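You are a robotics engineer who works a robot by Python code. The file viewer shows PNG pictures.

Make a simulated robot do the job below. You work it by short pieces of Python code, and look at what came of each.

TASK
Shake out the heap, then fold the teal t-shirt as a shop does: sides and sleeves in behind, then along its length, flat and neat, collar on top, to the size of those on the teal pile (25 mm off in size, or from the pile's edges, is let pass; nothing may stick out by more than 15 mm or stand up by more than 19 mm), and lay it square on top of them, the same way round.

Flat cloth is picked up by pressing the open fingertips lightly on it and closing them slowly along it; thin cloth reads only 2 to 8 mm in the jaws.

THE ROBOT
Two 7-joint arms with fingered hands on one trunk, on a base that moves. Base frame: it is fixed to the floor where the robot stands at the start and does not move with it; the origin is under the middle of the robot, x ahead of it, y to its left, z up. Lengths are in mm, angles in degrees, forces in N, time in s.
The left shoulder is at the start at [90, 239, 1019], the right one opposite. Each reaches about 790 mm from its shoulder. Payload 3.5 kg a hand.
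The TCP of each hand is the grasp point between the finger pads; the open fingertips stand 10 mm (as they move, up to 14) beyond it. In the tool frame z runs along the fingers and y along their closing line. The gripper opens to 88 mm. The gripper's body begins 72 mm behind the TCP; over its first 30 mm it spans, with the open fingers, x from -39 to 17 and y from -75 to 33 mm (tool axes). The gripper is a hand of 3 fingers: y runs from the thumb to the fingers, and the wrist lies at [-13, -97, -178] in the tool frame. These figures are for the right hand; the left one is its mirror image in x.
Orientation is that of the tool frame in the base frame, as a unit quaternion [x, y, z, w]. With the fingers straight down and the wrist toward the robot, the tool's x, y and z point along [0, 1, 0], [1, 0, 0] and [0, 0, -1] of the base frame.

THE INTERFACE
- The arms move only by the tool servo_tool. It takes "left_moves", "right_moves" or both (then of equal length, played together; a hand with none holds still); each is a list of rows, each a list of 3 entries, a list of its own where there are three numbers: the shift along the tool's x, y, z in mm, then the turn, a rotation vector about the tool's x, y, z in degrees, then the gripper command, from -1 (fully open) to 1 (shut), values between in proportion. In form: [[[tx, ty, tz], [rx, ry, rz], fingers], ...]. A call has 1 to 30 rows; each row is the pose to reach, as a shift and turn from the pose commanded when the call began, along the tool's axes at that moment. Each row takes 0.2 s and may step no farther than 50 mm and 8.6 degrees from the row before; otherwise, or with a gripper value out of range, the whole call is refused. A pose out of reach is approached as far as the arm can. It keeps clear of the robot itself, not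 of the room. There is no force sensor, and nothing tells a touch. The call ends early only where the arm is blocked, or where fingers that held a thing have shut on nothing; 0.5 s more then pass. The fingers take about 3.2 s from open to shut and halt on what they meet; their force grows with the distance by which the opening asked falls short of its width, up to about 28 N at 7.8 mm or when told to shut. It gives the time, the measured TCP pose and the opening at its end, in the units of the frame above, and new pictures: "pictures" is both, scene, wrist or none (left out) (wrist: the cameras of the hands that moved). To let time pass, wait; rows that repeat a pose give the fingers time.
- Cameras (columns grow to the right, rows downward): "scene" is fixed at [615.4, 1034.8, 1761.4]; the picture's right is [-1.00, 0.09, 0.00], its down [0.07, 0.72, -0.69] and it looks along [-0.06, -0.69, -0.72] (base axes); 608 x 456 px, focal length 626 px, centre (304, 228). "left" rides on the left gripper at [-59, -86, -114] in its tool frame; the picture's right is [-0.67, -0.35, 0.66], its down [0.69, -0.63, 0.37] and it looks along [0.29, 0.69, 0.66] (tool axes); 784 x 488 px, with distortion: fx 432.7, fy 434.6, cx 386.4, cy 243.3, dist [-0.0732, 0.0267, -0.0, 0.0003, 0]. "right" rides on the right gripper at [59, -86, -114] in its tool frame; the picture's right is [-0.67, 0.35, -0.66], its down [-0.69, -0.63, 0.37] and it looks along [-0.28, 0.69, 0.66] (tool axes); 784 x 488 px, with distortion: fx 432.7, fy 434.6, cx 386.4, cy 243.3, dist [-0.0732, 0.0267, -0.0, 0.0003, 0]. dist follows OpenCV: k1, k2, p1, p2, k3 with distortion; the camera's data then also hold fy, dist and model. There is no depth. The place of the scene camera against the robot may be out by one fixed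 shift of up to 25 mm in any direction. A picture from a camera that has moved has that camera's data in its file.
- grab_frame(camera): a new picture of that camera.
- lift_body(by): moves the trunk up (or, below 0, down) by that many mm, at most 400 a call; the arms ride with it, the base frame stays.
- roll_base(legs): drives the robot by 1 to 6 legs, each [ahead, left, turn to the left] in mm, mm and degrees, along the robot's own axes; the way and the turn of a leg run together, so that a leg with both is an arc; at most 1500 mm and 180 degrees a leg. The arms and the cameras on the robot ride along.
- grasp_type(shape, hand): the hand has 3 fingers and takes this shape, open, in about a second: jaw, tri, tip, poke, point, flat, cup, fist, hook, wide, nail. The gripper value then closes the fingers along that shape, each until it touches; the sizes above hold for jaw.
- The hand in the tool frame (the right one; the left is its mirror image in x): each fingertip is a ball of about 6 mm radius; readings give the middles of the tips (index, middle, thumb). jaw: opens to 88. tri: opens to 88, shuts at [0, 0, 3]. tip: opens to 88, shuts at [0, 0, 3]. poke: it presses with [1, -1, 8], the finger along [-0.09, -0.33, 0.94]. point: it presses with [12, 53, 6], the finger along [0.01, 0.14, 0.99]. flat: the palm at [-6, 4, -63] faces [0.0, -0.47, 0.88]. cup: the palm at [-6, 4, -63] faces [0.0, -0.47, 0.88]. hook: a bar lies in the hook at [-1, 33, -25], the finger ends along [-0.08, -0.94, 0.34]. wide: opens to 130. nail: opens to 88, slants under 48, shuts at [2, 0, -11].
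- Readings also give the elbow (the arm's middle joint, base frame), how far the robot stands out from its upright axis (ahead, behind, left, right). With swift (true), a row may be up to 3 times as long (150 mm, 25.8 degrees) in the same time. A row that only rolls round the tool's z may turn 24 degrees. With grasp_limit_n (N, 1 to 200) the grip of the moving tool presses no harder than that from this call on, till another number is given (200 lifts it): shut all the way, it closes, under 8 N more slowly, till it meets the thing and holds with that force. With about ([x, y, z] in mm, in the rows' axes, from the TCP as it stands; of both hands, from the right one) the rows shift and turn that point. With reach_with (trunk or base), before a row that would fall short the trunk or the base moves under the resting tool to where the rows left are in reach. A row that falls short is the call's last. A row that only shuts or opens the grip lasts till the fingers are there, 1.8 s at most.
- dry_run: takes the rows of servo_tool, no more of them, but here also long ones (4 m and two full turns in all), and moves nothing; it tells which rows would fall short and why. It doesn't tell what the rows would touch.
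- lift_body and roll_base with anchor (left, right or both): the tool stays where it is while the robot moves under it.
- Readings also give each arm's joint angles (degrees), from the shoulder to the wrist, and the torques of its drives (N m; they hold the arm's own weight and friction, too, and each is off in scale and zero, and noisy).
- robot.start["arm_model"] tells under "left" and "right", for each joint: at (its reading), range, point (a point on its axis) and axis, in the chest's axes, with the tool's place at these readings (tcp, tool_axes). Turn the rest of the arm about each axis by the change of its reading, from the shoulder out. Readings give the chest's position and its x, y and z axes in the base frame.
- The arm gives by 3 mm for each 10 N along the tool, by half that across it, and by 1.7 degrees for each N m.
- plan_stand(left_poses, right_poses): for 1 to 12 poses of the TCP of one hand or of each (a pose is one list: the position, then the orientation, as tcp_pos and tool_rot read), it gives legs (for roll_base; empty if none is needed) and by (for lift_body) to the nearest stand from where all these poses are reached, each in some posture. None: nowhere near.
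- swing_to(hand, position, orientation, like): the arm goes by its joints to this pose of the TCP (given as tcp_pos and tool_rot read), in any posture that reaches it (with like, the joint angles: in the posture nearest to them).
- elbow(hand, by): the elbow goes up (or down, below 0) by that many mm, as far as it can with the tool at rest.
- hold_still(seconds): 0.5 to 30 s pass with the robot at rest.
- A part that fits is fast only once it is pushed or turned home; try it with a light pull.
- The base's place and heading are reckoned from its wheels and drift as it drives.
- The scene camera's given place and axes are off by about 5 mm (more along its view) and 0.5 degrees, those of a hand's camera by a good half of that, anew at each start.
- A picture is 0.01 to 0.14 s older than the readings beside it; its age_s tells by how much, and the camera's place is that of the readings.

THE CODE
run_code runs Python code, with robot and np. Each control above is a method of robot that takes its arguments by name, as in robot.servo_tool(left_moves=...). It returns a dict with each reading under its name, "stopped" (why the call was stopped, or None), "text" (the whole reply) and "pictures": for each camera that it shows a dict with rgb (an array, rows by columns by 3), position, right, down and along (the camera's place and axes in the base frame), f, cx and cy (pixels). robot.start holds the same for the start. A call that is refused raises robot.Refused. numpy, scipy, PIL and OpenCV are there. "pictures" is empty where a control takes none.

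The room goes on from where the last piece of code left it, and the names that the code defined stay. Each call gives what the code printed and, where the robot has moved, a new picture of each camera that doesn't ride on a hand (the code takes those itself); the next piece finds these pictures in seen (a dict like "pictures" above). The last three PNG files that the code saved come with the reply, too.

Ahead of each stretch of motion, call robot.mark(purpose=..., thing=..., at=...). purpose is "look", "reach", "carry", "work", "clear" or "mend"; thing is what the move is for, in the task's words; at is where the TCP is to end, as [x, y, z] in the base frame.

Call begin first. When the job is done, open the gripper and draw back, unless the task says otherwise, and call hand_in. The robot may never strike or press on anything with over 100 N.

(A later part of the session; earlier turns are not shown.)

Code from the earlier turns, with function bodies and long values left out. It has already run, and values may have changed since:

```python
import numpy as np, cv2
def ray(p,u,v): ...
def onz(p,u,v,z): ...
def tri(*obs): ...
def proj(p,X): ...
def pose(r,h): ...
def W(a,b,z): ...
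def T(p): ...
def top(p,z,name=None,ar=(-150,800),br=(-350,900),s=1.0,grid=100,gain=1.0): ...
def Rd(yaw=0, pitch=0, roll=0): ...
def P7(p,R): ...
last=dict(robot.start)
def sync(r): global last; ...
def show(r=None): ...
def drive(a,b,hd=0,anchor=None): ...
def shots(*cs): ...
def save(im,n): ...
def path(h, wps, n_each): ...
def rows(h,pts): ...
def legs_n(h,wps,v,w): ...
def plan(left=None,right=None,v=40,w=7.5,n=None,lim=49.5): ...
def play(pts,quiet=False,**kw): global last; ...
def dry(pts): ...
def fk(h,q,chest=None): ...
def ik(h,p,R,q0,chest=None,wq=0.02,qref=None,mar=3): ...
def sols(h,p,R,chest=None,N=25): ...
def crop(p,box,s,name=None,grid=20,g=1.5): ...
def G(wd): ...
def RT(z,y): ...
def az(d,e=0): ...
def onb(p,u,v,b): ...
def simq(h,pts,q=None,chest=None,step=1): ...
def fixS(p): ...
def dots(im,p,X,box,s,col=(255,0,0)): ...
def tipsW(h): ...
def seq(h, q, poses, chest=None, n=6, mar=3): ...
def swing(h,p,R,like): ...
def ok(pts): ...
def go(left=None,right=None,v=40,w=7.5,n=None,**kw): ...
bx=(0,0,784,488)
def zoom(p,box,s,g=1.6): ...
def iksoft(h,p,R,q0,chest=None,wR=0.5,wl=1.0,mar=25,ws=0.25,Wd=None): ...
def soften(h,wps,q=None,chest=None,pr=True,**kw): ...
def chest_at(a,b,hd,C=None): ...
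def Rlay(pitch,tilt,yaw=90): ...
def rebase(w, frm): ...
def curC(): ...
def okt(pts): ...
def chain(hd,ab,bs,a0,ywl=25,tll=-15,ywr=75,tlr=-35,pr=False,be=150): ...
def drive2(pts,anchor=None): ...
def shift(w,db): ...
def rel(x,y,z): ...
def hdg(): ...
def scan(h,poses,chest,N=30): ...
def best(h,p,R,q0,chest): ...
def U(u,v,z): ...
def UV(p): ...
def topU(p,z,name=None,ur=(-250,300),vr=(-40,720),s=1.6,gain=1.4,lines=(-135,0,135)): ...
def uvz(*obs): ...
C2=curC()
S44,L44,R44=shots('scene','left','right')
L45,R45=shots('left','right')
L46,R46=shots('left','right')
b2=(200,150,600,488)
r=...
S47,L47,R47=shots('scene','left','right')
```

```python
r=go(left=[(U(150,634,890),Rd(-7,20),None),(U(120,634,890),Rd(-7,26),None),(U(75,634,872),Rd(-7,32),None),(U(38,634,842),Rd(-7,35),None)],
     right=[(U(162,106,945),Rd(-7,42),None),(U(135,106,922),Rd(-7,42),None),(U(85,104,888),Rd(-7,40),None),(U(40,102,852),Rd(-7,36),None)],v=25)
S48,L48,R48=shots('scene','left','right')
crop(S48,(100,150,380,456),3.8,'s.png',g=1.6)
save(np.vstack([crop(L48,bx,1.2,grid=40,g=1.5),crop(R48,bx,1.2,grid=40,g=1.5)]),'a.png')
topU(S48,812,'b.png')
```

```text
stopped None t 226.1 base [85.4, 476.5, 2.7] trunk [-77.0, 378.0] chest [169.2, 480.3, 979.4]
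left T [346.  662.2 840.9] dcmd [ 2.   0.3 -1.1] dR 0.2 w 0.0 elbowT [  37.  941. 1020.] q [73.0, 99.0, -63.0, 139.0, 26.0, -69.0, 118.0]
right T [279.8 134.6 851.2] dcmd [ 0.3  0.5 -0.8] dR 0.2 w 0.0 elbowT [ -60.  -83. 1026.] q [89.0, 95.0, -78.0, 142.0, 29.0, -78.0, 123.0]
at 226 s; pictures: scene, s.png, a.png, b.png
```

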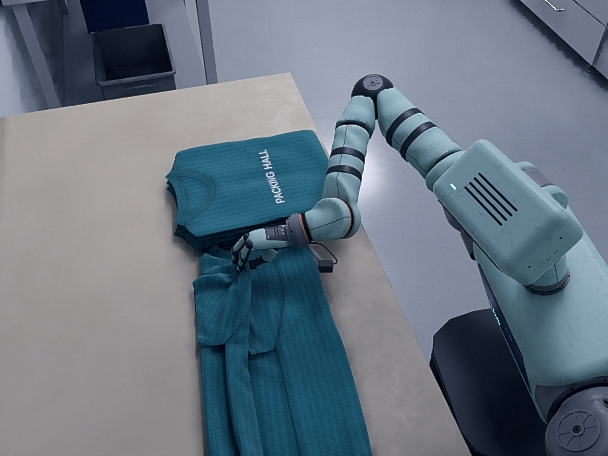

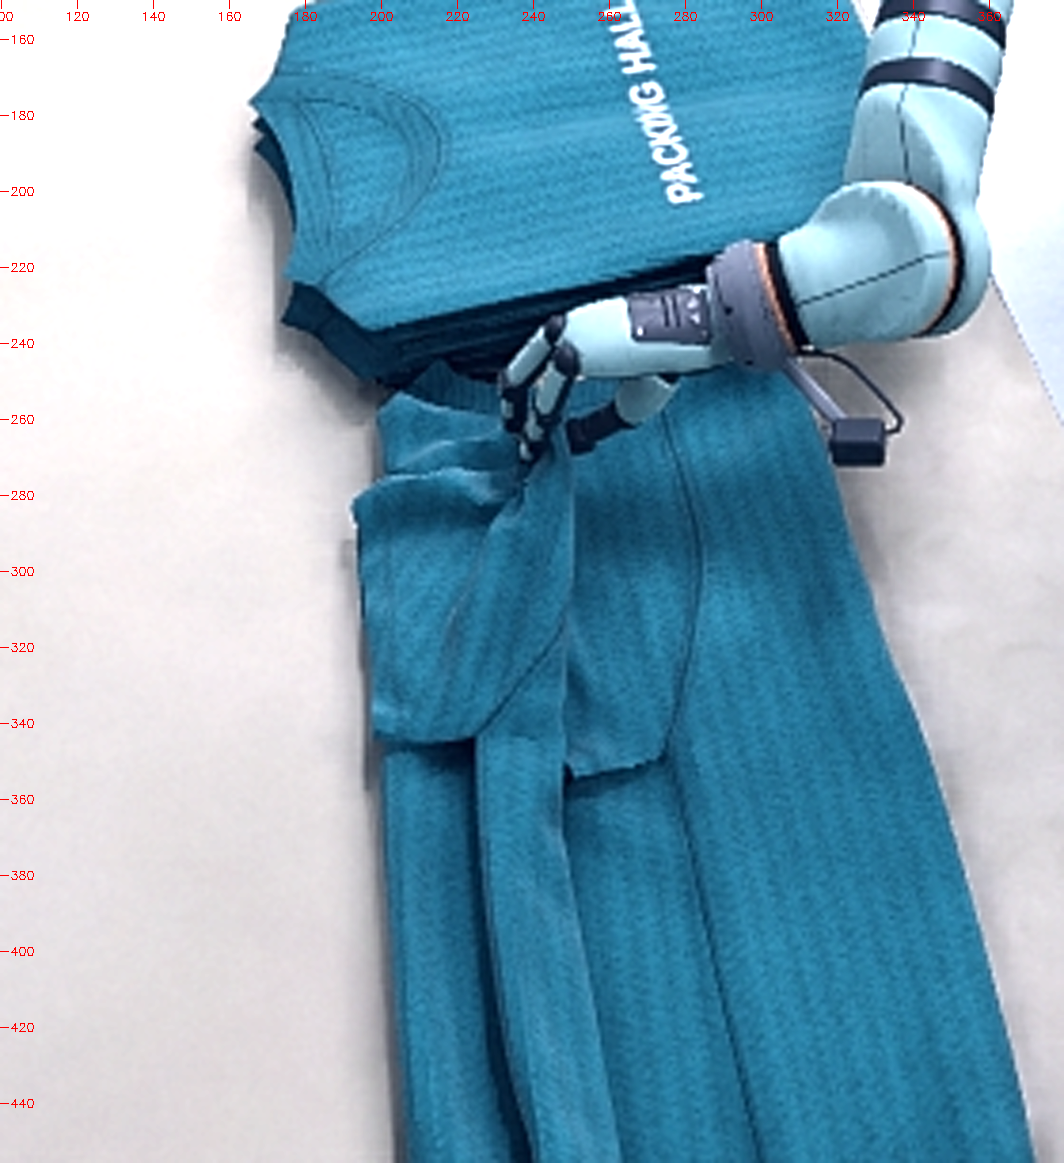

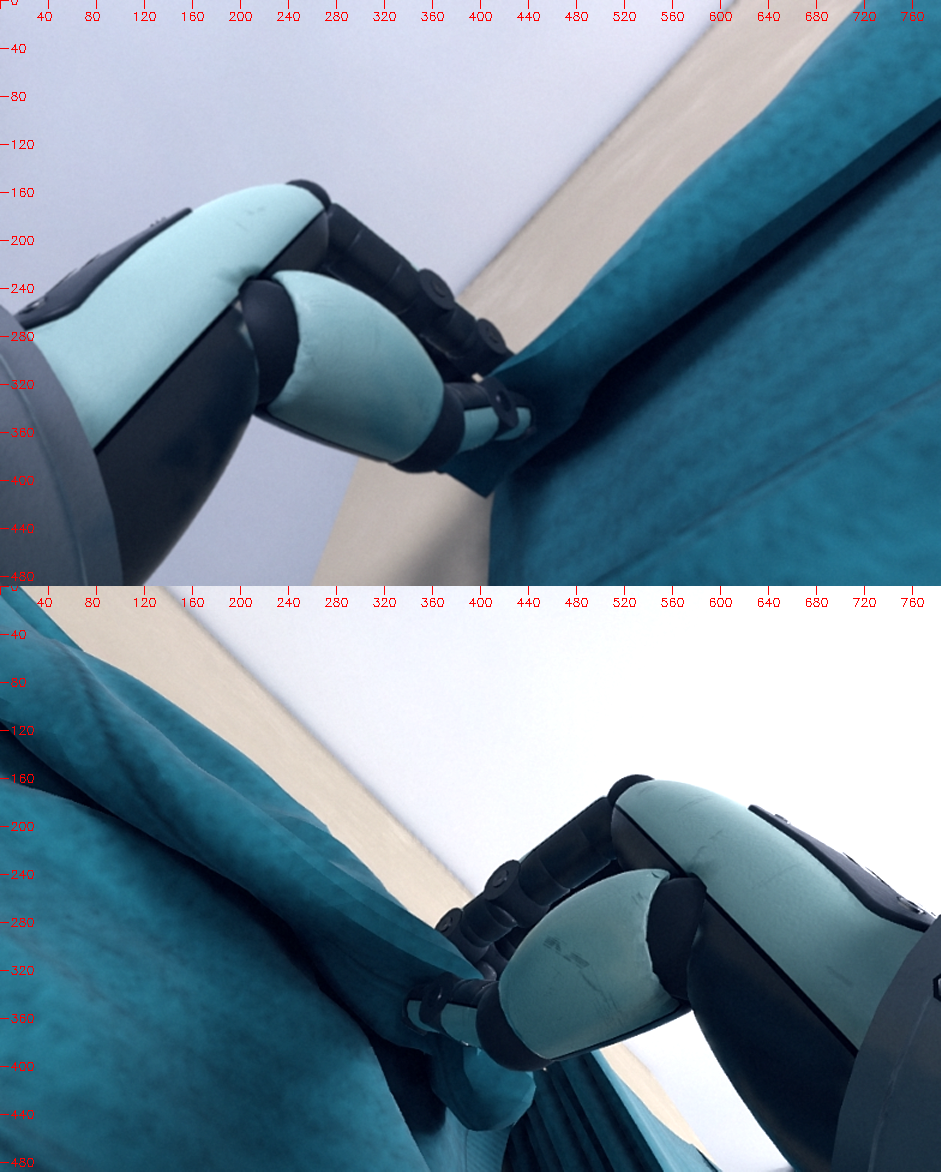

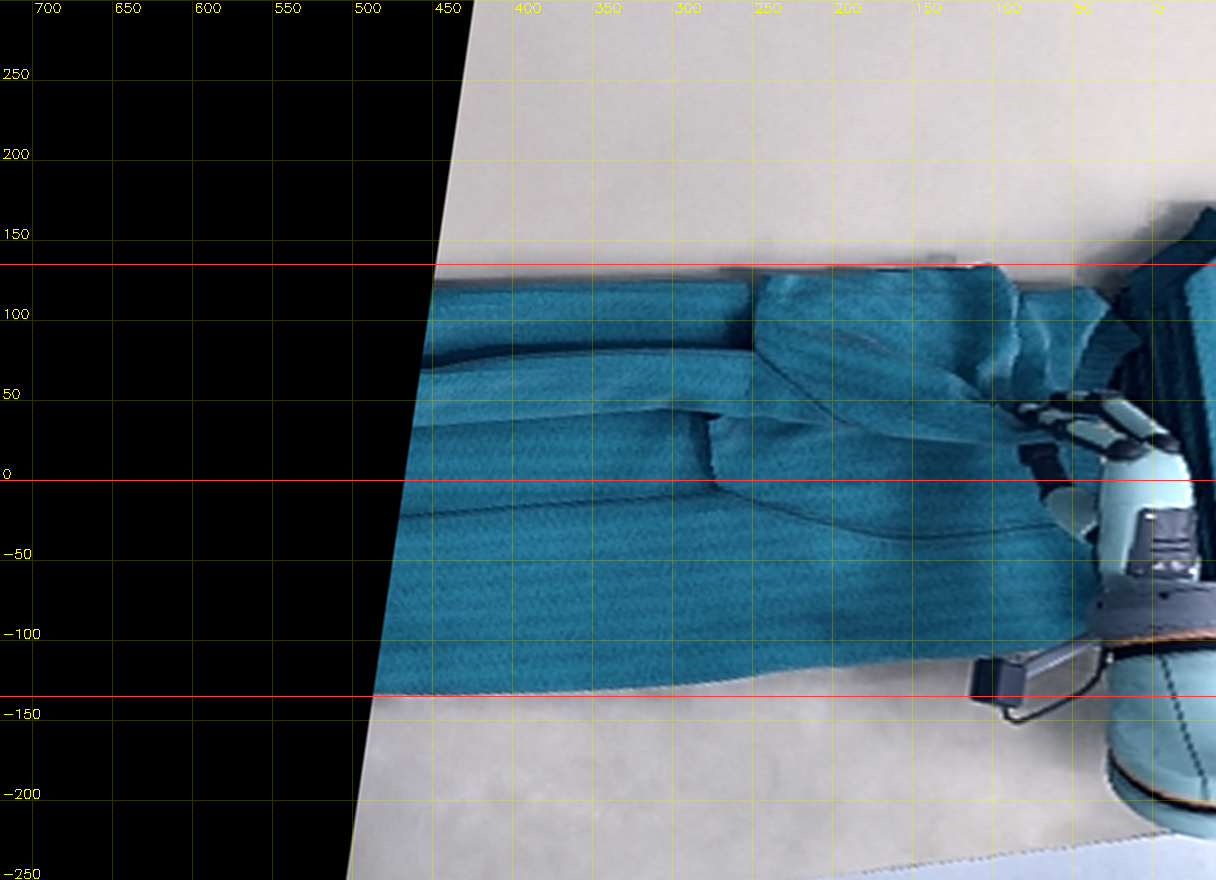

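```python
r=go(right=[(U(0,104,868),Rd(-7,16),None),(U(-40,104,868),Rd(-7,-2),None)],v=20)
S49,R49=shots('scene','right')
crop(S49,(150,200,350,400),5.5,'s.png',g=1.6,grid=10)
```

```text
stopped None t 228.2 base [85.4, 476.5, 2.7] trunk [-77.0, 378.0] chest [168.7, 480.4, 980.6]
left T [345.4 662.5 841. ] dcmd [ 1.4  0.5 -1. ] dR 0.2 w 0.0 elbowT [  37.  941. 1021.] q [72.0, 99.0, -63.0, 139.0, 26.0, -69.0, 118.0]
right T [200.9 147.6 867.8] dcmd [ 0.3  1.5 -0.2] dR 0.2 w 0.0 elbowT [ -75.  -77. 1070.] q [110.0, 99.0, -76.0, 138.0, 98.0, -84.0, 95.0]
at 228 s; pictures: scene, s.png
```

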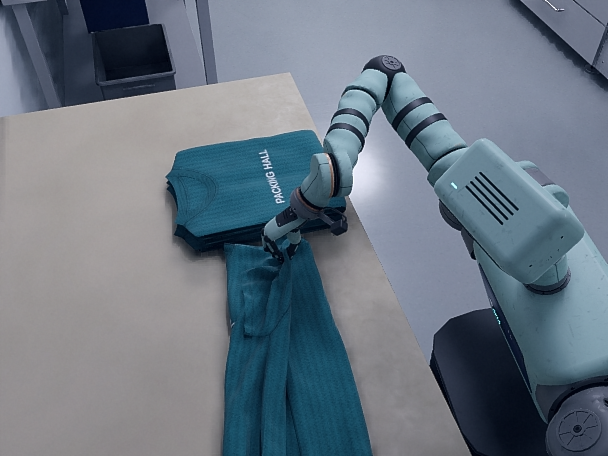

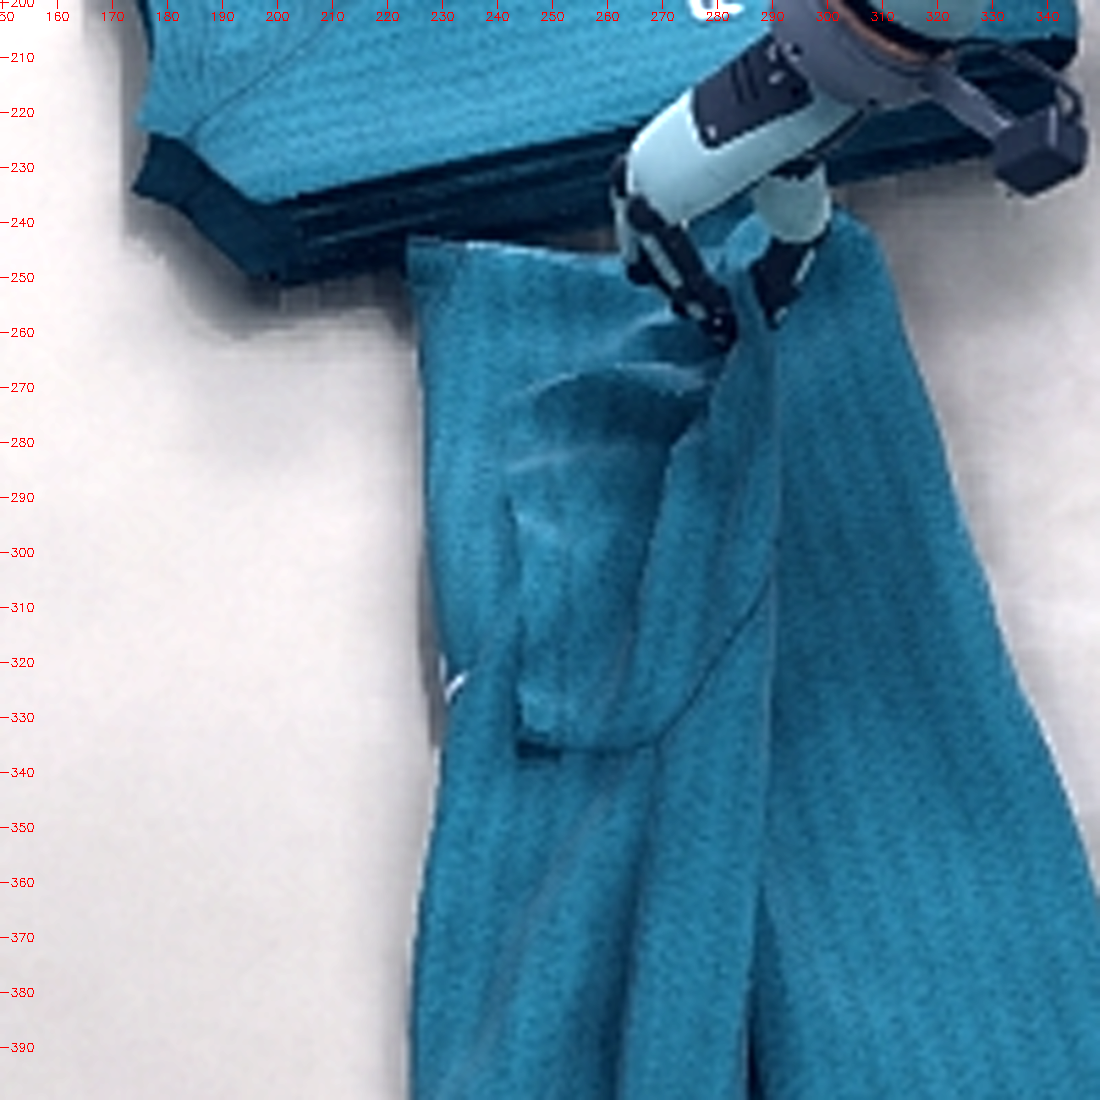

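```python
r=go(left=[(U(55,634,862),Rd(-7,30),None),(U(100,634,888),Rd(-7,22),None),(U(150,634,885),Rd(-7,16),None),(U(165,634,872),Rd(-7,14),None),(U(160,634,868),Rd(-7,14),None),(U(150,634,868),Rd(-7,14),None)],
     right=[(U(10,104,905),Rd(-7,15),None),(U(90,104,945),Rd(-7,32),None),(U(170,106,935),Rd(-7,45),None),(U(192,106,900),Rd(-7,45),None),(U(168,105,866),Rd(-7,40),None),(U(140,104,838),Rd(-7,34),None)],v=30)
S50,L50,R50=shots('scene','left','right')
crop(S50,(100,200,380,456),4,'s.png',g=1.6,grid=10)
topU(S50,812,'b.png')
```

```text
stopped None t 231.7 base [85.4, 476.5, 2.7] trunk [-77.0, 378.0] chest [169.5, 480.3, 980.7]
left T [456.6 648.  866.4] dcmd [ 1.6  0.1 -1.6] dR 0.2 w 0.0 elbowT [ 119.  886. 1015.] q [94.0, 81.0, -65.0, 104.0, 74.0, -67.0, 76.0]
right T [379.4 124.2 836.4] dcmd [ 0.5  0.6 -1.6] dR 0.1 w 0.0 elbowT [  -3.  -63. 1002.] q [90.0, 82.0, -76.0, 119.0, 30.0, -65.0, 112.0]
at 232 s; pictures: scene, s.png, b.png
```

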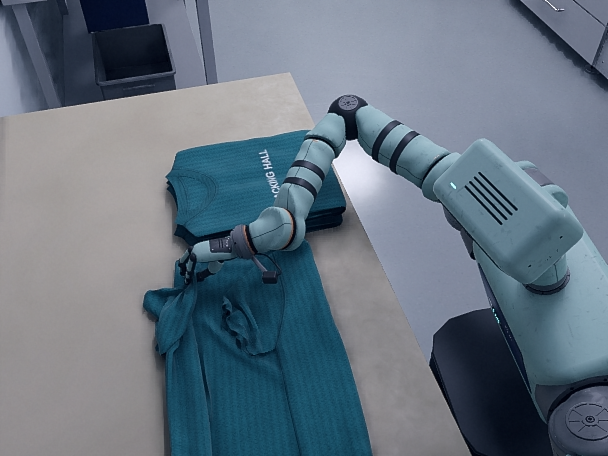

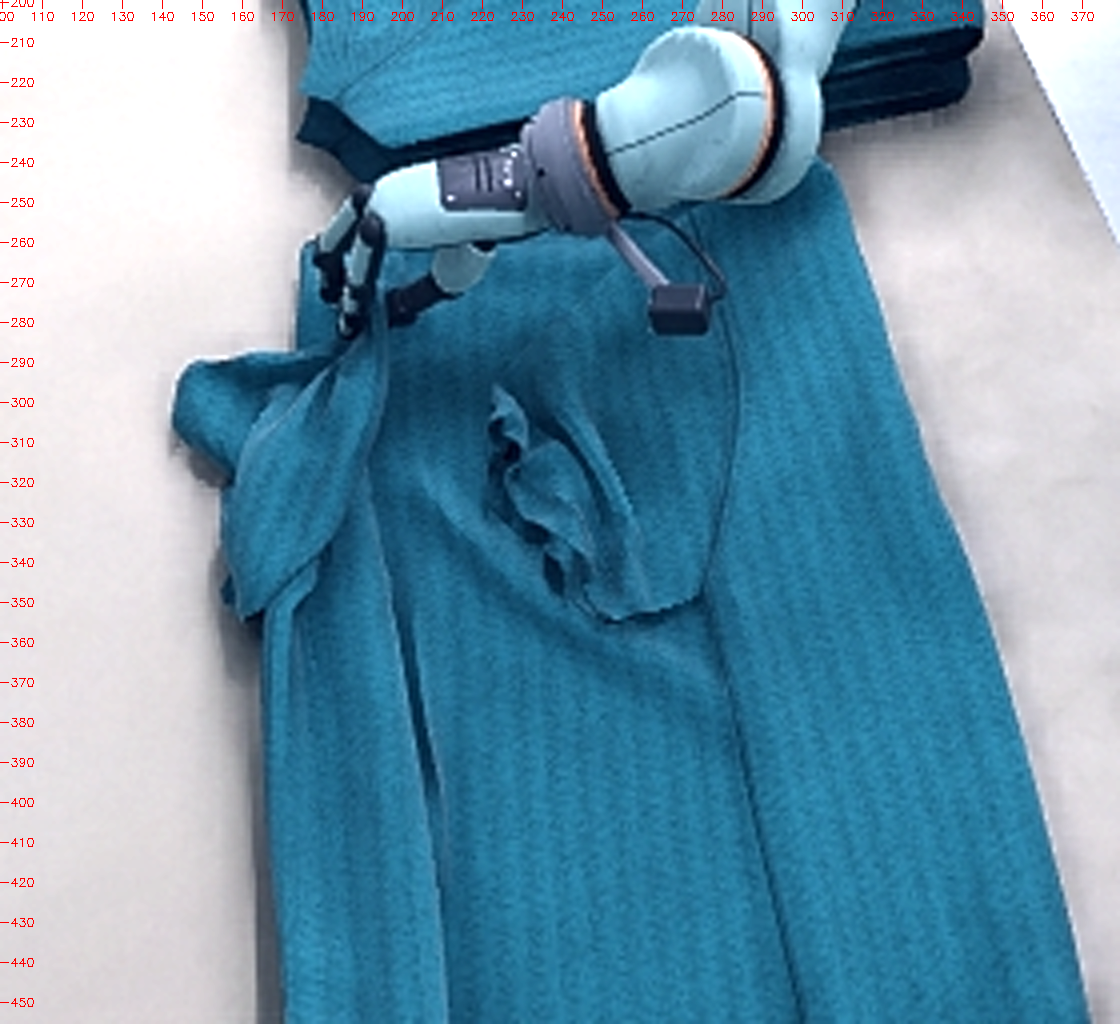

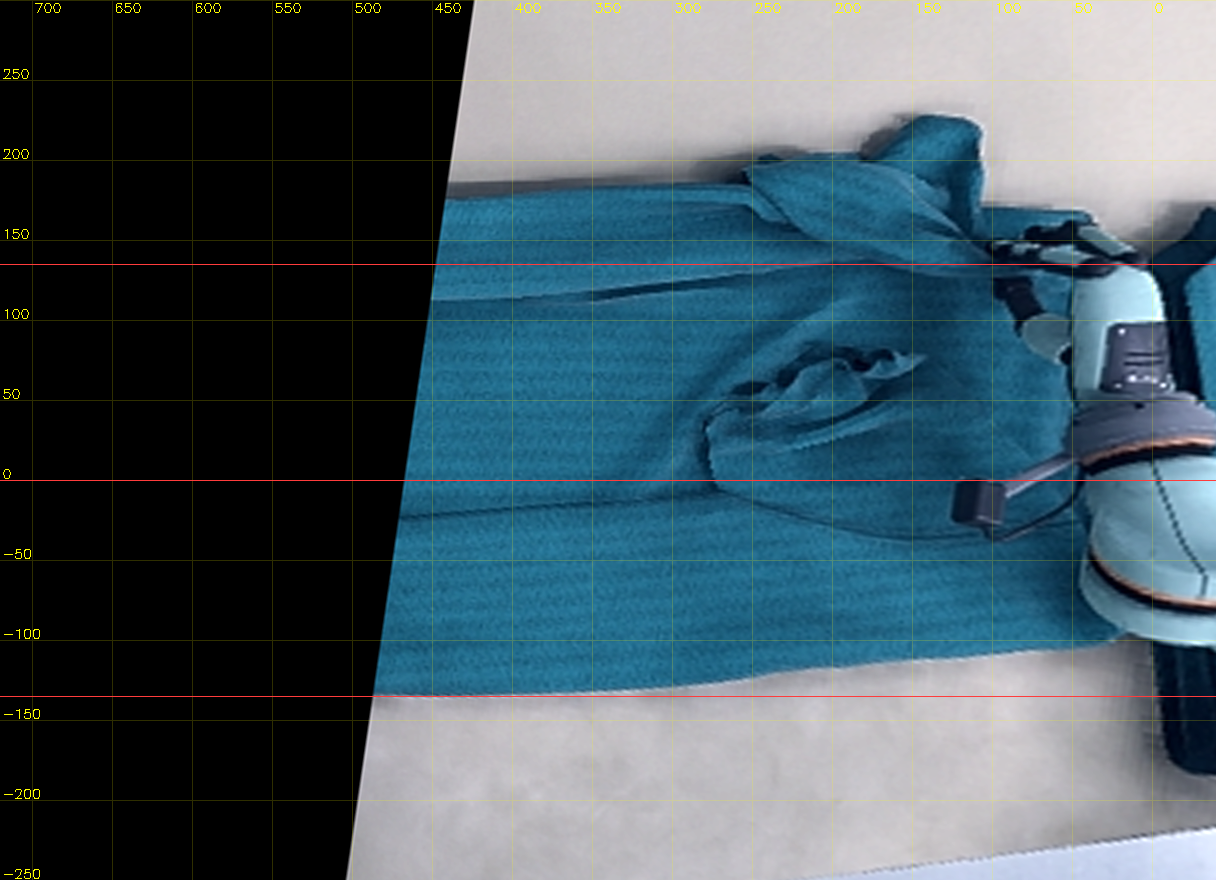

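```python
robot.mark(purpose='reach',thing='teal t-shirt',at=W(*U(215,115,905)).tolist())
r=go(right=[(None,None,G(34))],n=[1],quiet=True)
r=go(right=[(U(132,102,870),Rd(-7,24),G(40)),(U(170,100,905),Rd(0,5),G(44)),(U(215,105,905),Rd(10,-8),G(44))],v=30)
S51,R51=shots('scene','right')
crop(S51,(120,240,290,400),6,'s.png',g=1.8,grid=10)
crop(R51,bx,1.7,'a.png',grid=40,g=1.7)
```

```text
stopped None t 235.3 base [85.3, 476.5, 2.7] trunk [-77.0, 378.0] chest [171.0, 480.9, 979.2]
left T [456.8 648.5 866.2] dcmd [ 1.7  0.6 -1.8] dR 0.2 w 0.0 elbowT [ 119.  886. 1015.] q [94.0, 82.0, -65.0, 104.0, 74.0, -67.0, 76.0]
right T [455.3 116.7 904.3] dcmd [ 1.6  1.8 -0.7] dR 0.3 w 43.5 elbowT [ 103.   42. 1051.] q [115.0, 58.0, -77.0, 54.0, 120.0, -83.0, 30.0]
at 235 s; pictures: scene, s.png, a.png
```

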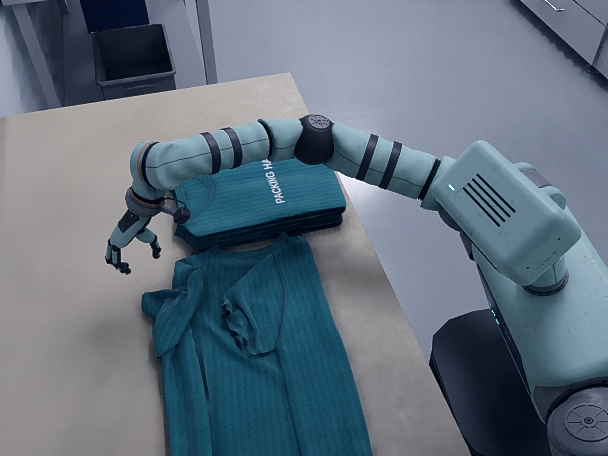

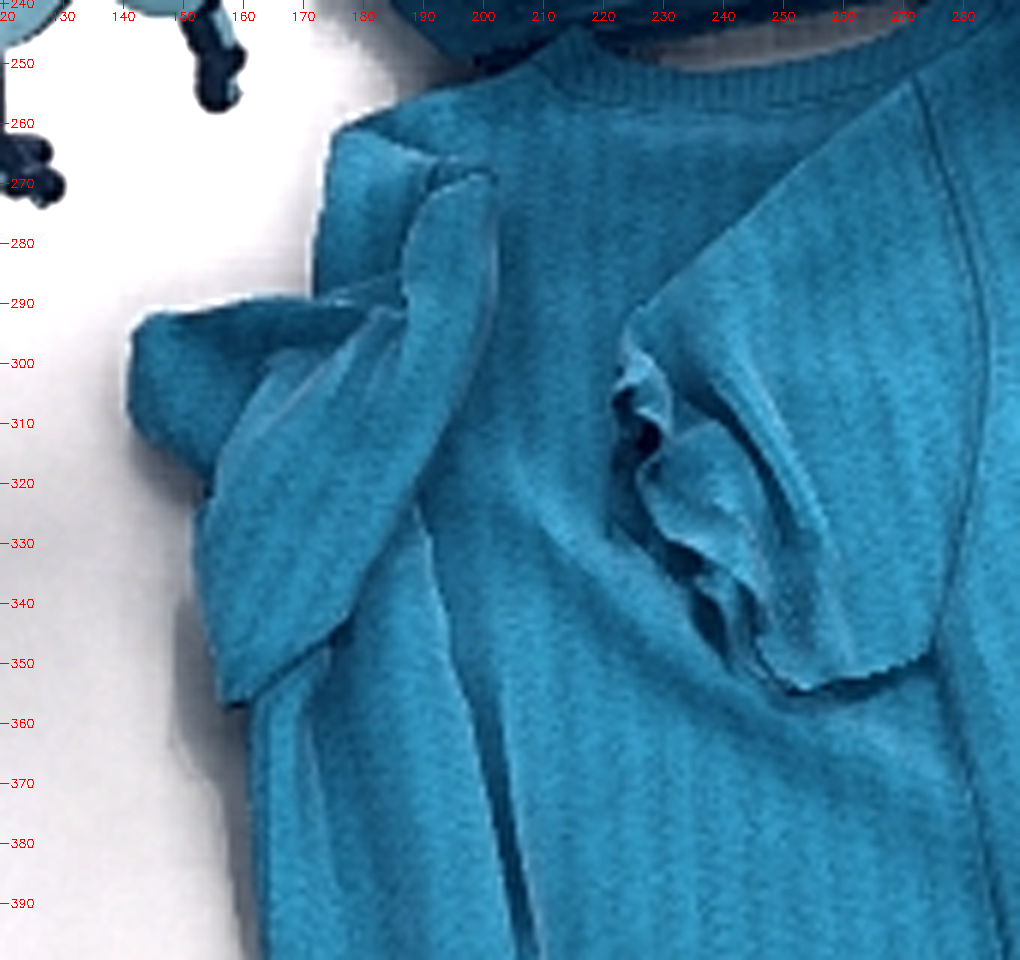

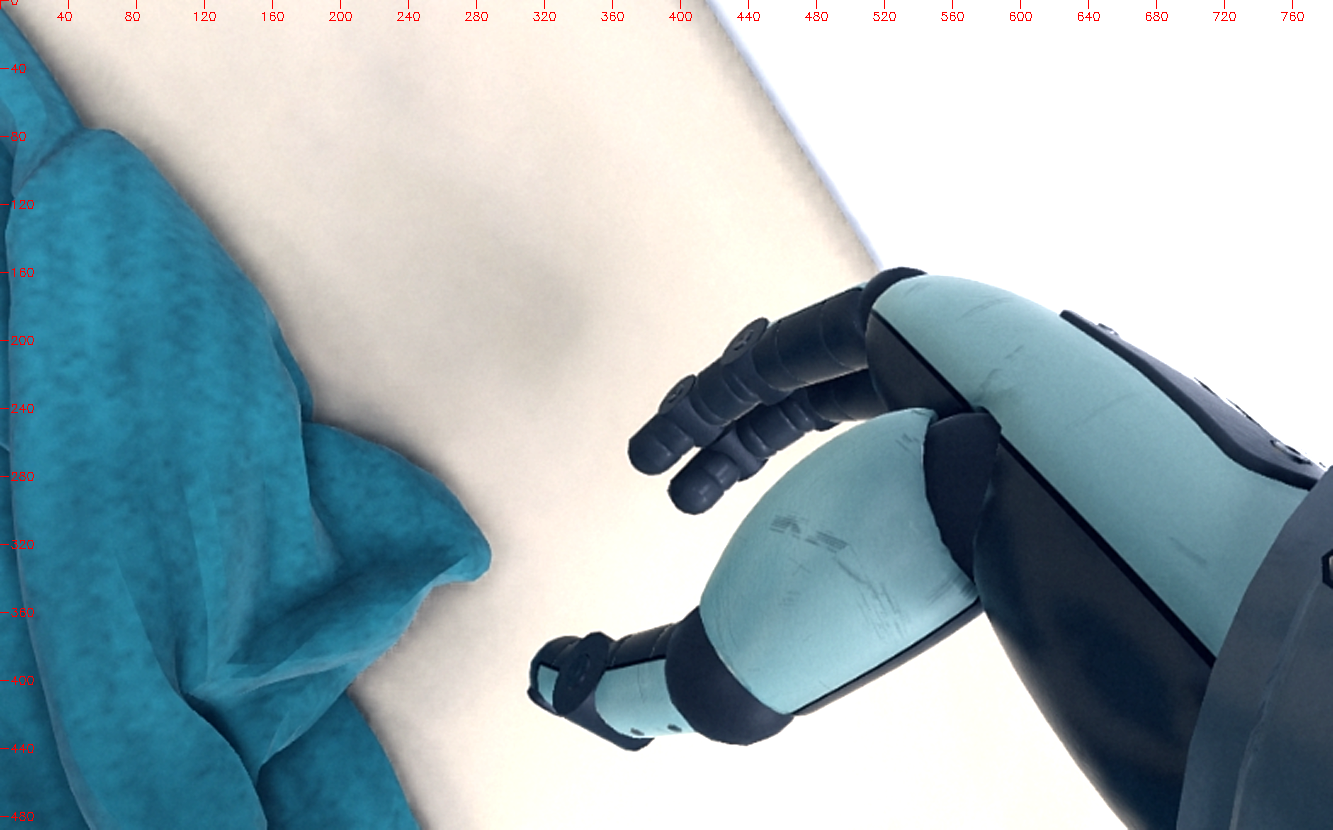

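```python
S,L,R_=shots('scene','left','right')
topU(S,806,'s.png',ur=(-250,350),vr=(-120,600),s=1.6)
crop(R_,bx,1.5,'r.png',grid=50,g=1.3)
crop(L,bx,1.5,'l.png',grid=50,g=1.3)
show(last)
```

```text
stopped None t 235.3 base [85.3, 476.5, 2.7] trunk [-77.0, 378.0] chest [171.0, 480.9, 979.2]
left T [456.8 648.5 866.2] dcmd [ 1.7  0.6 -1.8] dR 0.2 w 0.0 elbowT [ 119.  886. 1015.] q [94.0, 82.0, -65.0, 104.0, 74.0, -67.0, 76.0]
right T [455.3 116.7 904.3] dcmd [ 1.6  1.8 -0.7] dR 0.3 w 43.5 elbowT [ 103.   42. 1051.] q [115.0, 58.0, -77.0, 54.0, 120.0, -83.0, 30.0]
at 235 s; pictures: s.png, r.png, l.png
```

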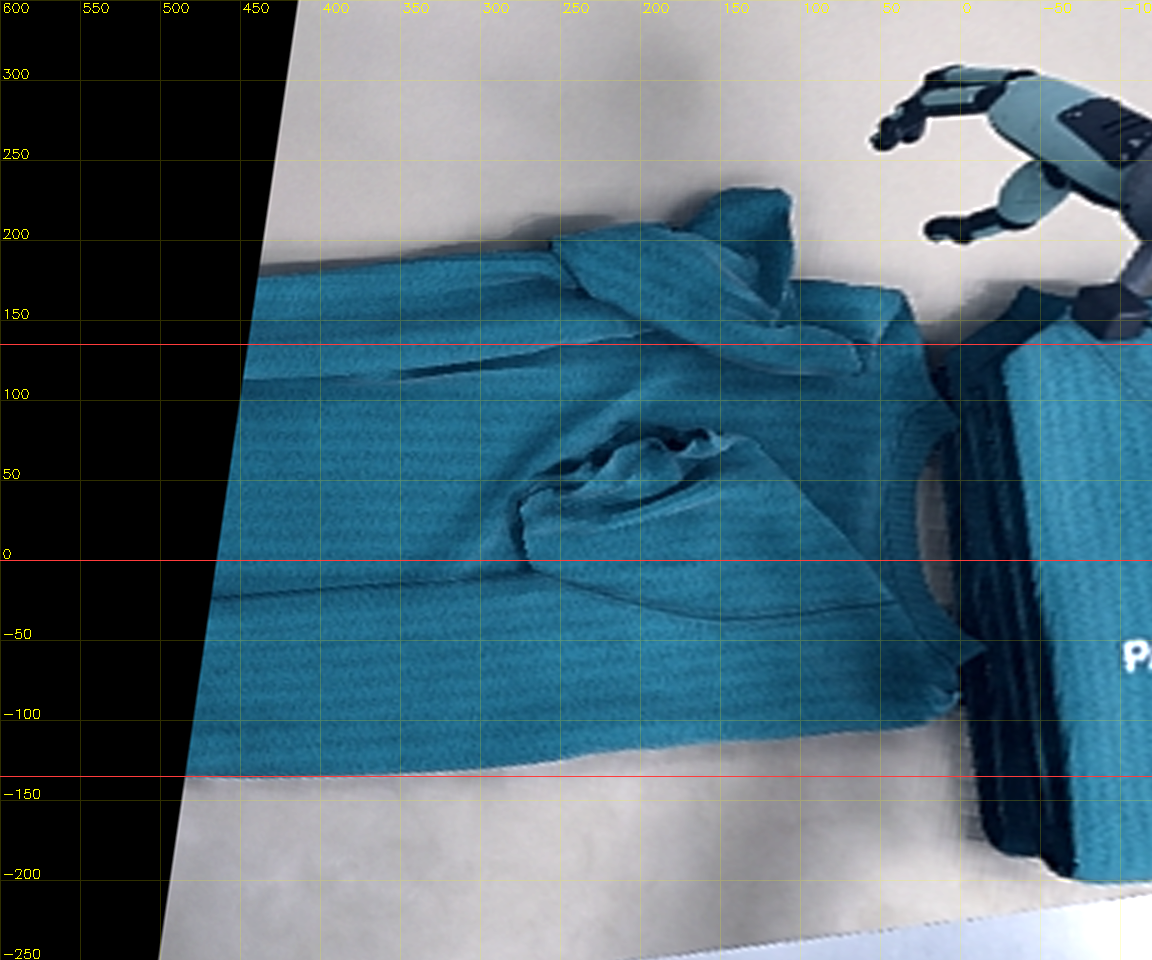

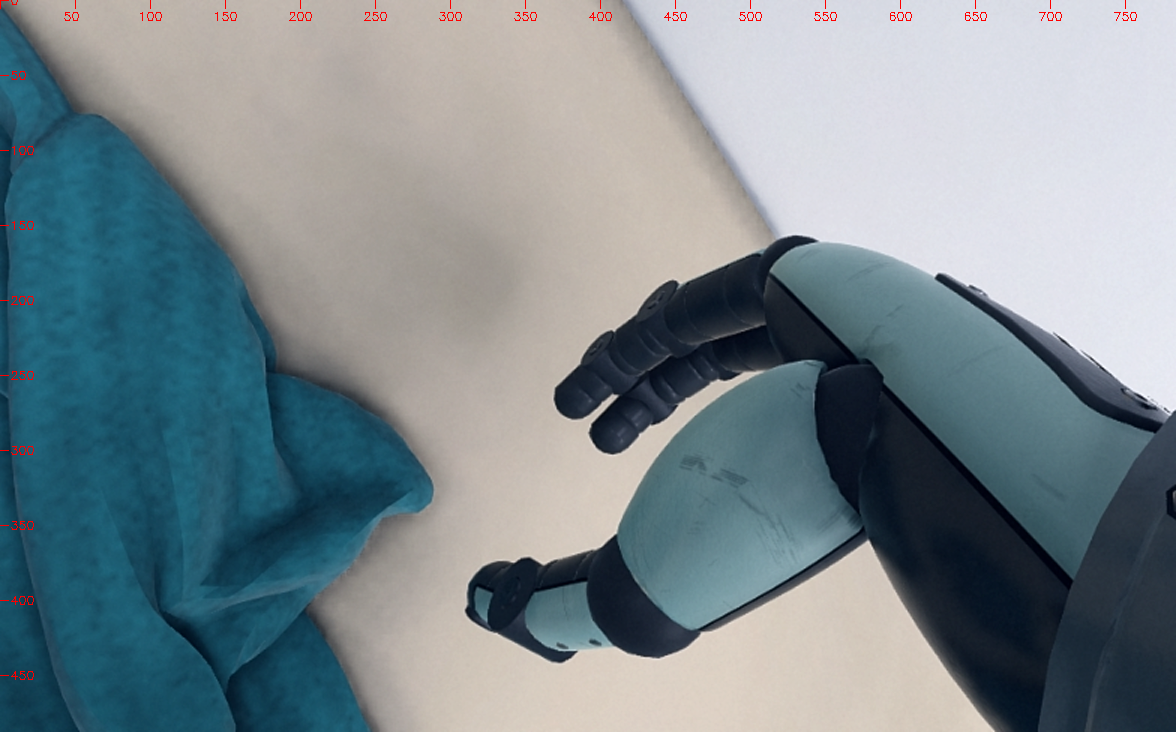

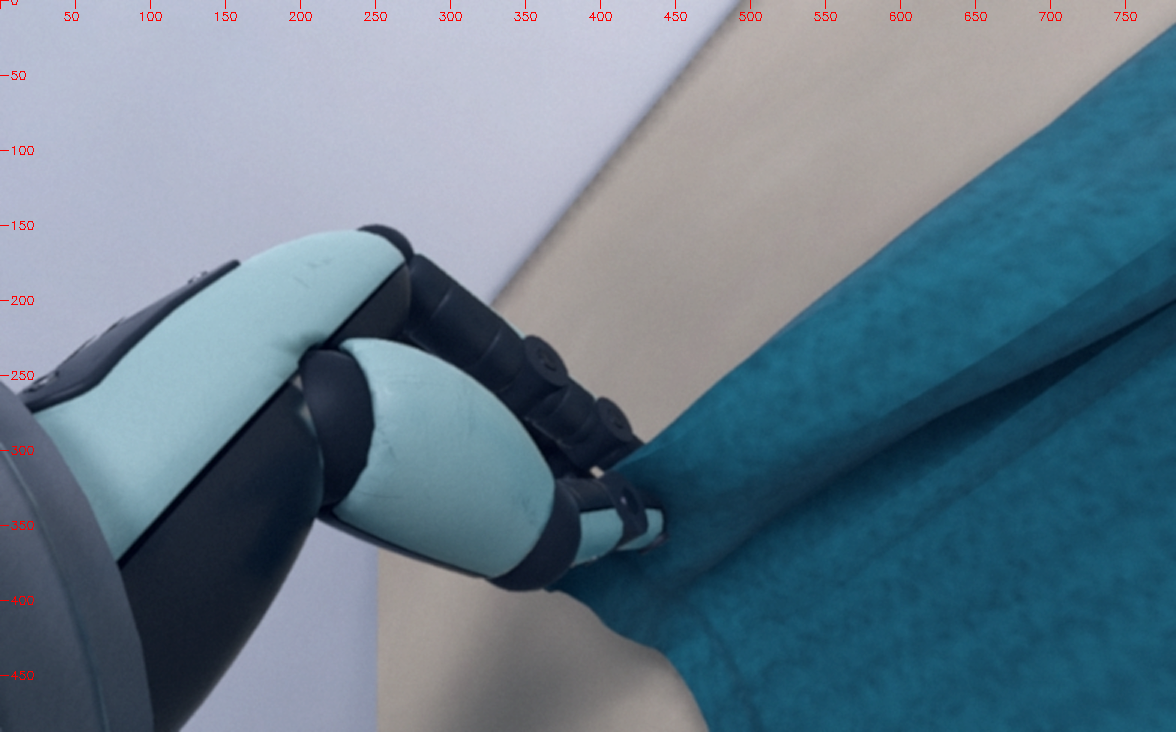

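```python
topU(R_,808,'r.png',ur=(80,280),vr=(60,320),s=4.5,gain=1.7)
crop(R_,(0,150,360,488),3,'r2.png',grid=20,g=1.9)
topU(S,808,'s.png',ur=(-40,280),vr=(0,340),s=3.3,gain=1.6)
```

```text
at 235 s; pictures: r.png, r2.png, s.png
```

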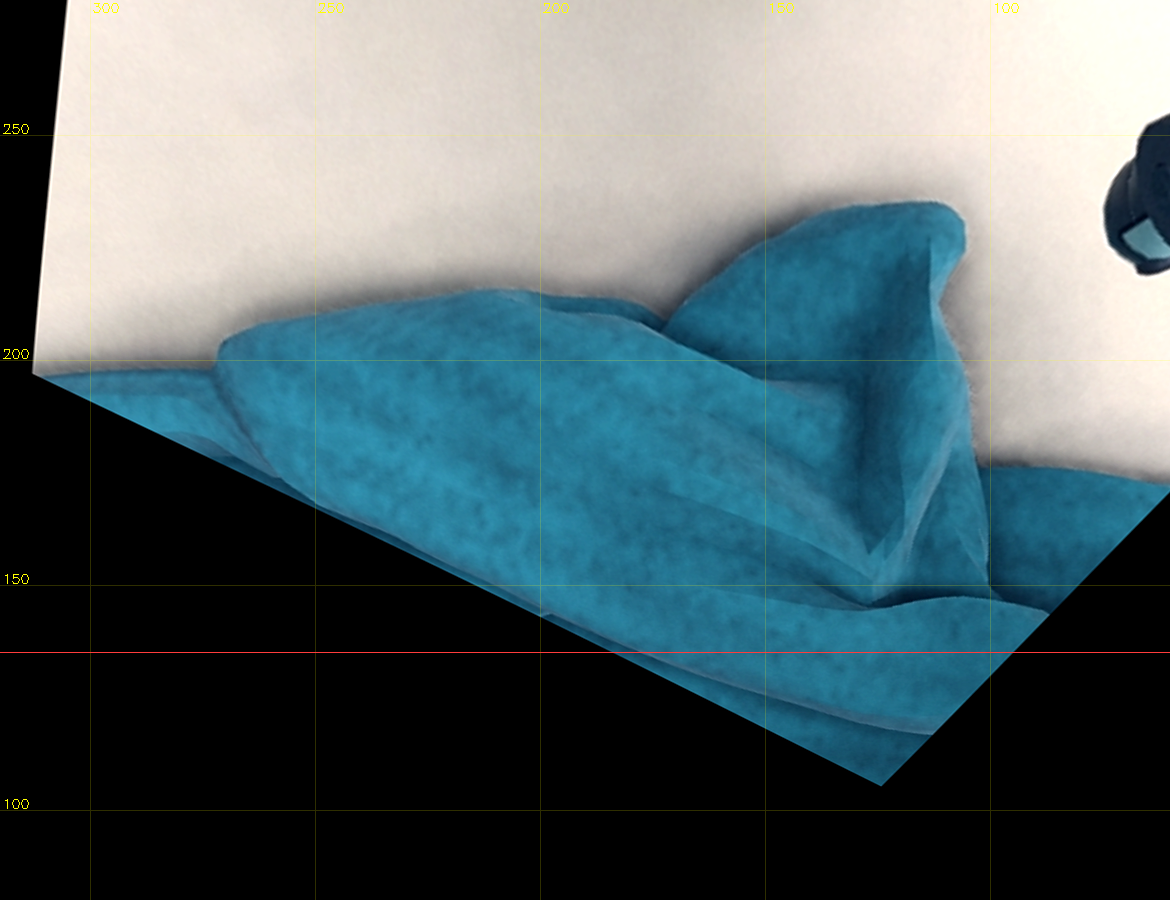

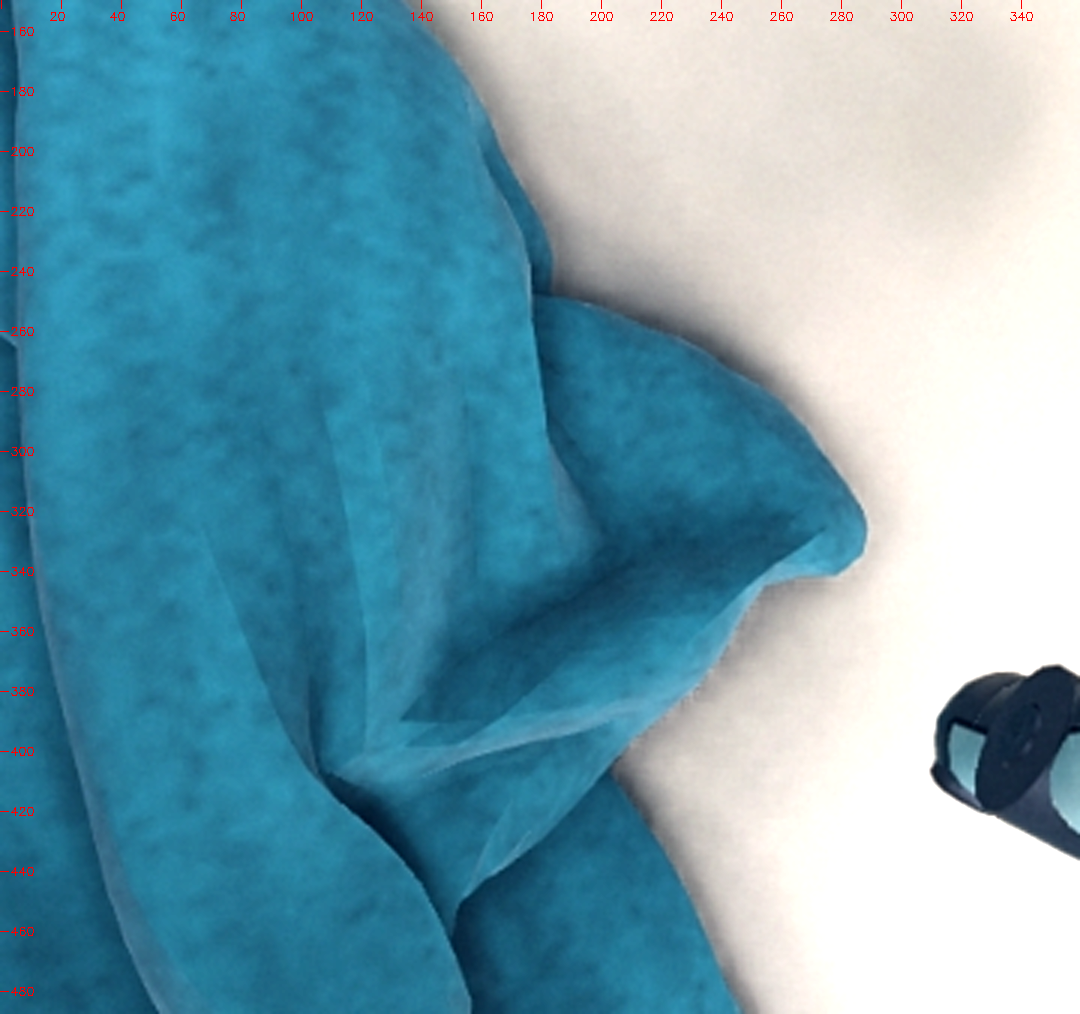

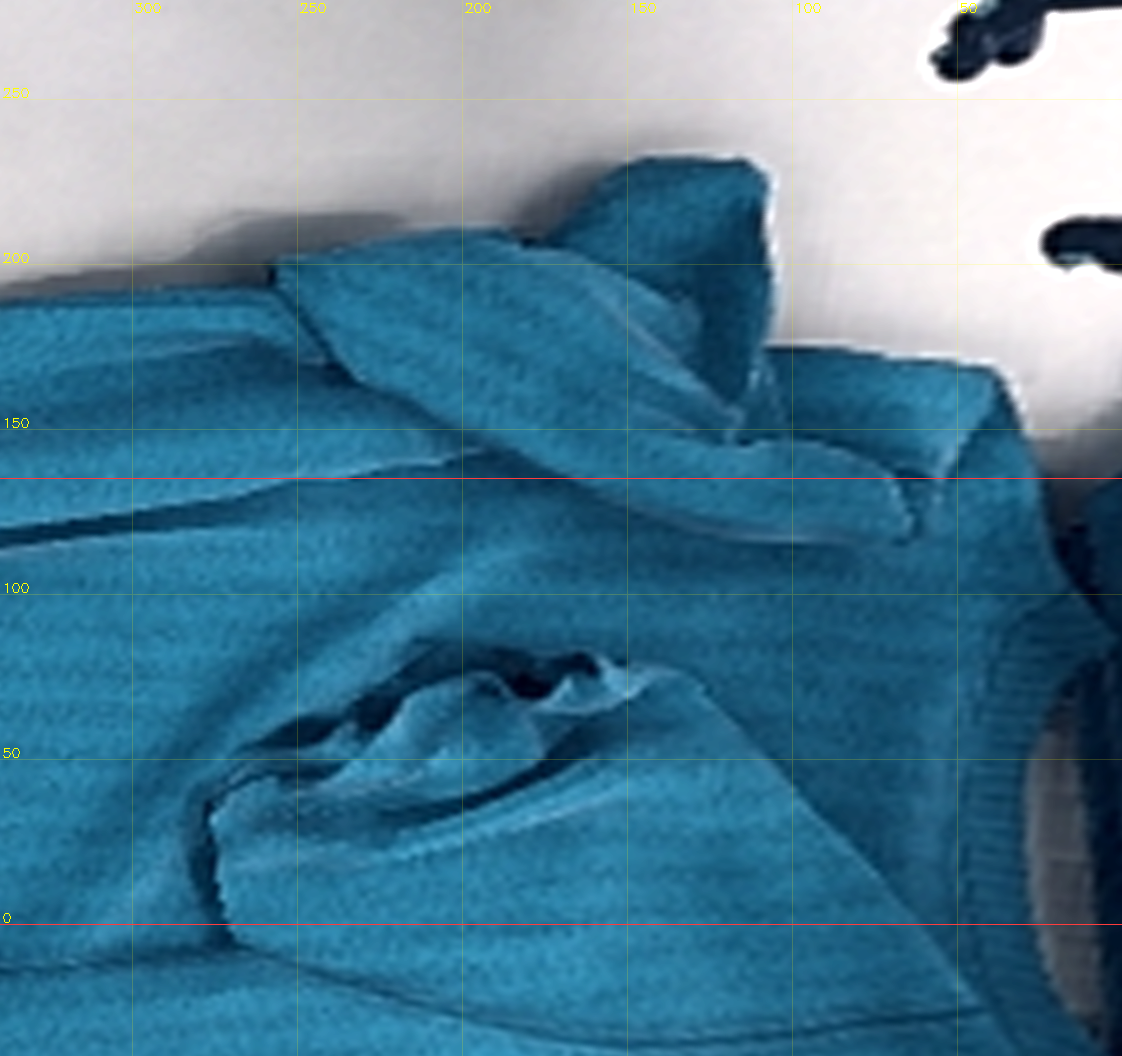

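```python
w1=[(U(60,140,895),Rd(-35,2),G(40)),(U(-8,178,850),Rd(-62,4),G(40)),(U(-8,180,823),Rd(-62,4),G(40)),(U(88,226,820.5),Rd(-66,4),G(70)),(U(100,228,850),Rd(-68,4),G(70)),(U(150,180,885),Rd(-72,2),G(50)),(U(208,134,865),Rd(-75,2),G(38))]
print(okt(plan(right=w1)))
print(okt(plan(right=w1+[(U(210,134,810),Rd(-75,2),G(38))])))
soften('right',w1+[(U(210,134,810),Rd(-75,2),G(38)),(U(170,148,950),Rd(-50,2),1),(U(15,150,835),Rd(-20,25),1)]);
print([ (j['range']) for j in robot.start['arm_model']['right']['joints']] if 'joints' in robot.start['arm_model']['right'] else robot.start['arm_model']['right'].keys())
```

```text
OK
OK
right [304. 169. 895.] q [128.  76. -93. 110. 110. -94. 111.] e 0.0 off [10.  0. -8.] z [-0.11  0.07 -0.99] y [ 0.88 -0.45 -0.13]
right [241. 216. 850.] q [ 143.   63. -114.  119.  120.  -99.  153.] e 0.0 off [ 11.  -4. -11.] z [-0.13  0.07 -0.99] y [ 0.61 -0.78 -0.13]
right [242. 218. 823.] q [ 148.   55. -125.  117.  120.  -90.  153.] e 0.0 off [10. -6. -8.] z [-0.16  0.03 -0.99] y [ 0.57 -0.81 -0.12]
right [343. 251. 820.] q [ 143.   39. -125.   92.  122.  -89.  152.] e 0.0 off [ 5. -1. -5.] z [-0.03 -0.   -1.  ] y [ 0.48 -0.87 -0.01]
right [355. 252. 850.] q [ 145.   37. -125.   86.  128.  -94.  151.] e 0.0 off [ 3. -1. -4.] z [-0.02 -0.02 -1.  ] y [ 0.43 -0.9   0.01]
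right [398. 198. 885.] q [ 142.   40. -124.   74.  128. -100.  148.] e 0.0 off [-0.  2. -1.] z [ 0.04 -0.03 -1.  ] y [ 0.32 -0.95  0.04]
right [450. 145. 865.] q [ 133.   38. -123.   56.  123.  -97.  138.] e 0.0 off [-1.  3. -1.] z [ 0.06 -0.04 -1.  ] y [ 0.27 -0.96  0.05]
right [452. 145. 810.] q [ 127.   35. -123.   52.  122.  -94.  137.] e 0.0 off [-0.  1. -0.] z [ 0.02 -0.03 -1.  ] y [ 0.26 -0.96  0.04]
right [414. 164. 950.] q [ 143.   50. -116.   72.  121.  -98.  120.] e 0.0 off [ 1. -2.  2.] z [-0.01 -0.04 -1.  ] y [ 0.61 -0.79  0.02]
right [261. 185. 835.] q [ 140.   68. -120.  135.   79.  -97.  146.] e 0.0 off [10. -8.  2.] z [ 0.19 -0.21 -0.96] y [ 0.89 -0.37  0.26]
dict_keys(['at', 'range', 'point', 'axis', 'slides', 'tcp', 'tool_axes'])
at 235 s; pictures: scene
```

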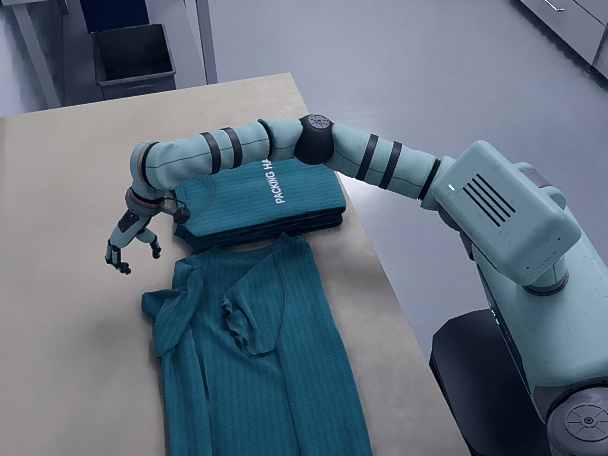

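```python
print(robot.start['arm_model']['right']['range'])
w1=[(U(60,140,890),Rd(-30,2),G(40)),(U(-8,178,848),Rd(-54,2),G(40)),(U(-6,181,823),Rd(-55,2),G(40)),(U(86,228,820.5),Rd(-60,2),G(72)),(U(98,230,850),Rd(-62,2),G(72)),(U(155,180,885),Rd(-68,2),G(52)),(U(208,130,880),Rd(-72,2),G(38))]
print(okt(plan(right=w1)))
robot.mark(purpose='work',thing='teal t-shirt',at=W(*U(86,228,820.5)).tolist())
go(right=w1[:5],n=[5,4,2,6,2])
robot.mark(purpose='reach',thing='teal t-shirt',at=W(*U(210,134,810)).tolist())
go(right=w1[5:])
S,L,R_=shots('scene','left','right')
topU(S,806,'s.png',ur=(-160,300),vr=(-40,480),s=2.2)
crop(R_,bx,1.5,'r.png',grid=50,g=1.4)
```

```text
[[-66.0, 170.0], [-23.0, 147.0], [-147.0, 147.0], [2.0, 144.0], [-164.0, 164.0], [-164.0, 164.0], [-172.0, 172.0]]
OK
stopped None t 240.1 base [85.3, 476.5, 2.7] trunk [-77.0, 378.0] chest [169.8, 481.2, 980.6]
left T [456.6 649.  866.2] dcmd [ 1.4  1.  -1.8] dR 0.2 w 0.0 elbowT [ 119.  886. 1015.] q [94.0, 81.0, -65.0, 104.0, 74.0, -67.0, 76.0]
right T [353.6 254.2 848.6] dcmd [ 0.6  0.4 -1.4] dR 0.4 w 72.9 elbowT [ 120.  122. 1111.] q [133.0, 44.0, -106.0, 90.0, 120.0, -112.0, 161.0]
stopped None t 241.7 base [85.3, 476.5, 2.7] trunk [-77.0, 378.0] chest [169.7, 481.1, 980.7]
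left T [456.2 648.9 866.8] dcmd [ 1.   0.9 -1.2] dR 0.2 w 0.0 elbowT [ 119.  886. 1016.] q [94.0, 82.0, -65.0, 104.0, 74.0, -67.0, 76.0]
right T [450.3 140.8 879.6] dcmd [ 0.7 -0.  -0.4] dR 0.2 w 38.1 elbowT [ 135.  126. 1075.] q [126.0, 42.0, -102.0, 54.0, 115.0, -111.0, 137.0]
at 242 s; pictures: scene, s.png, r.png
```

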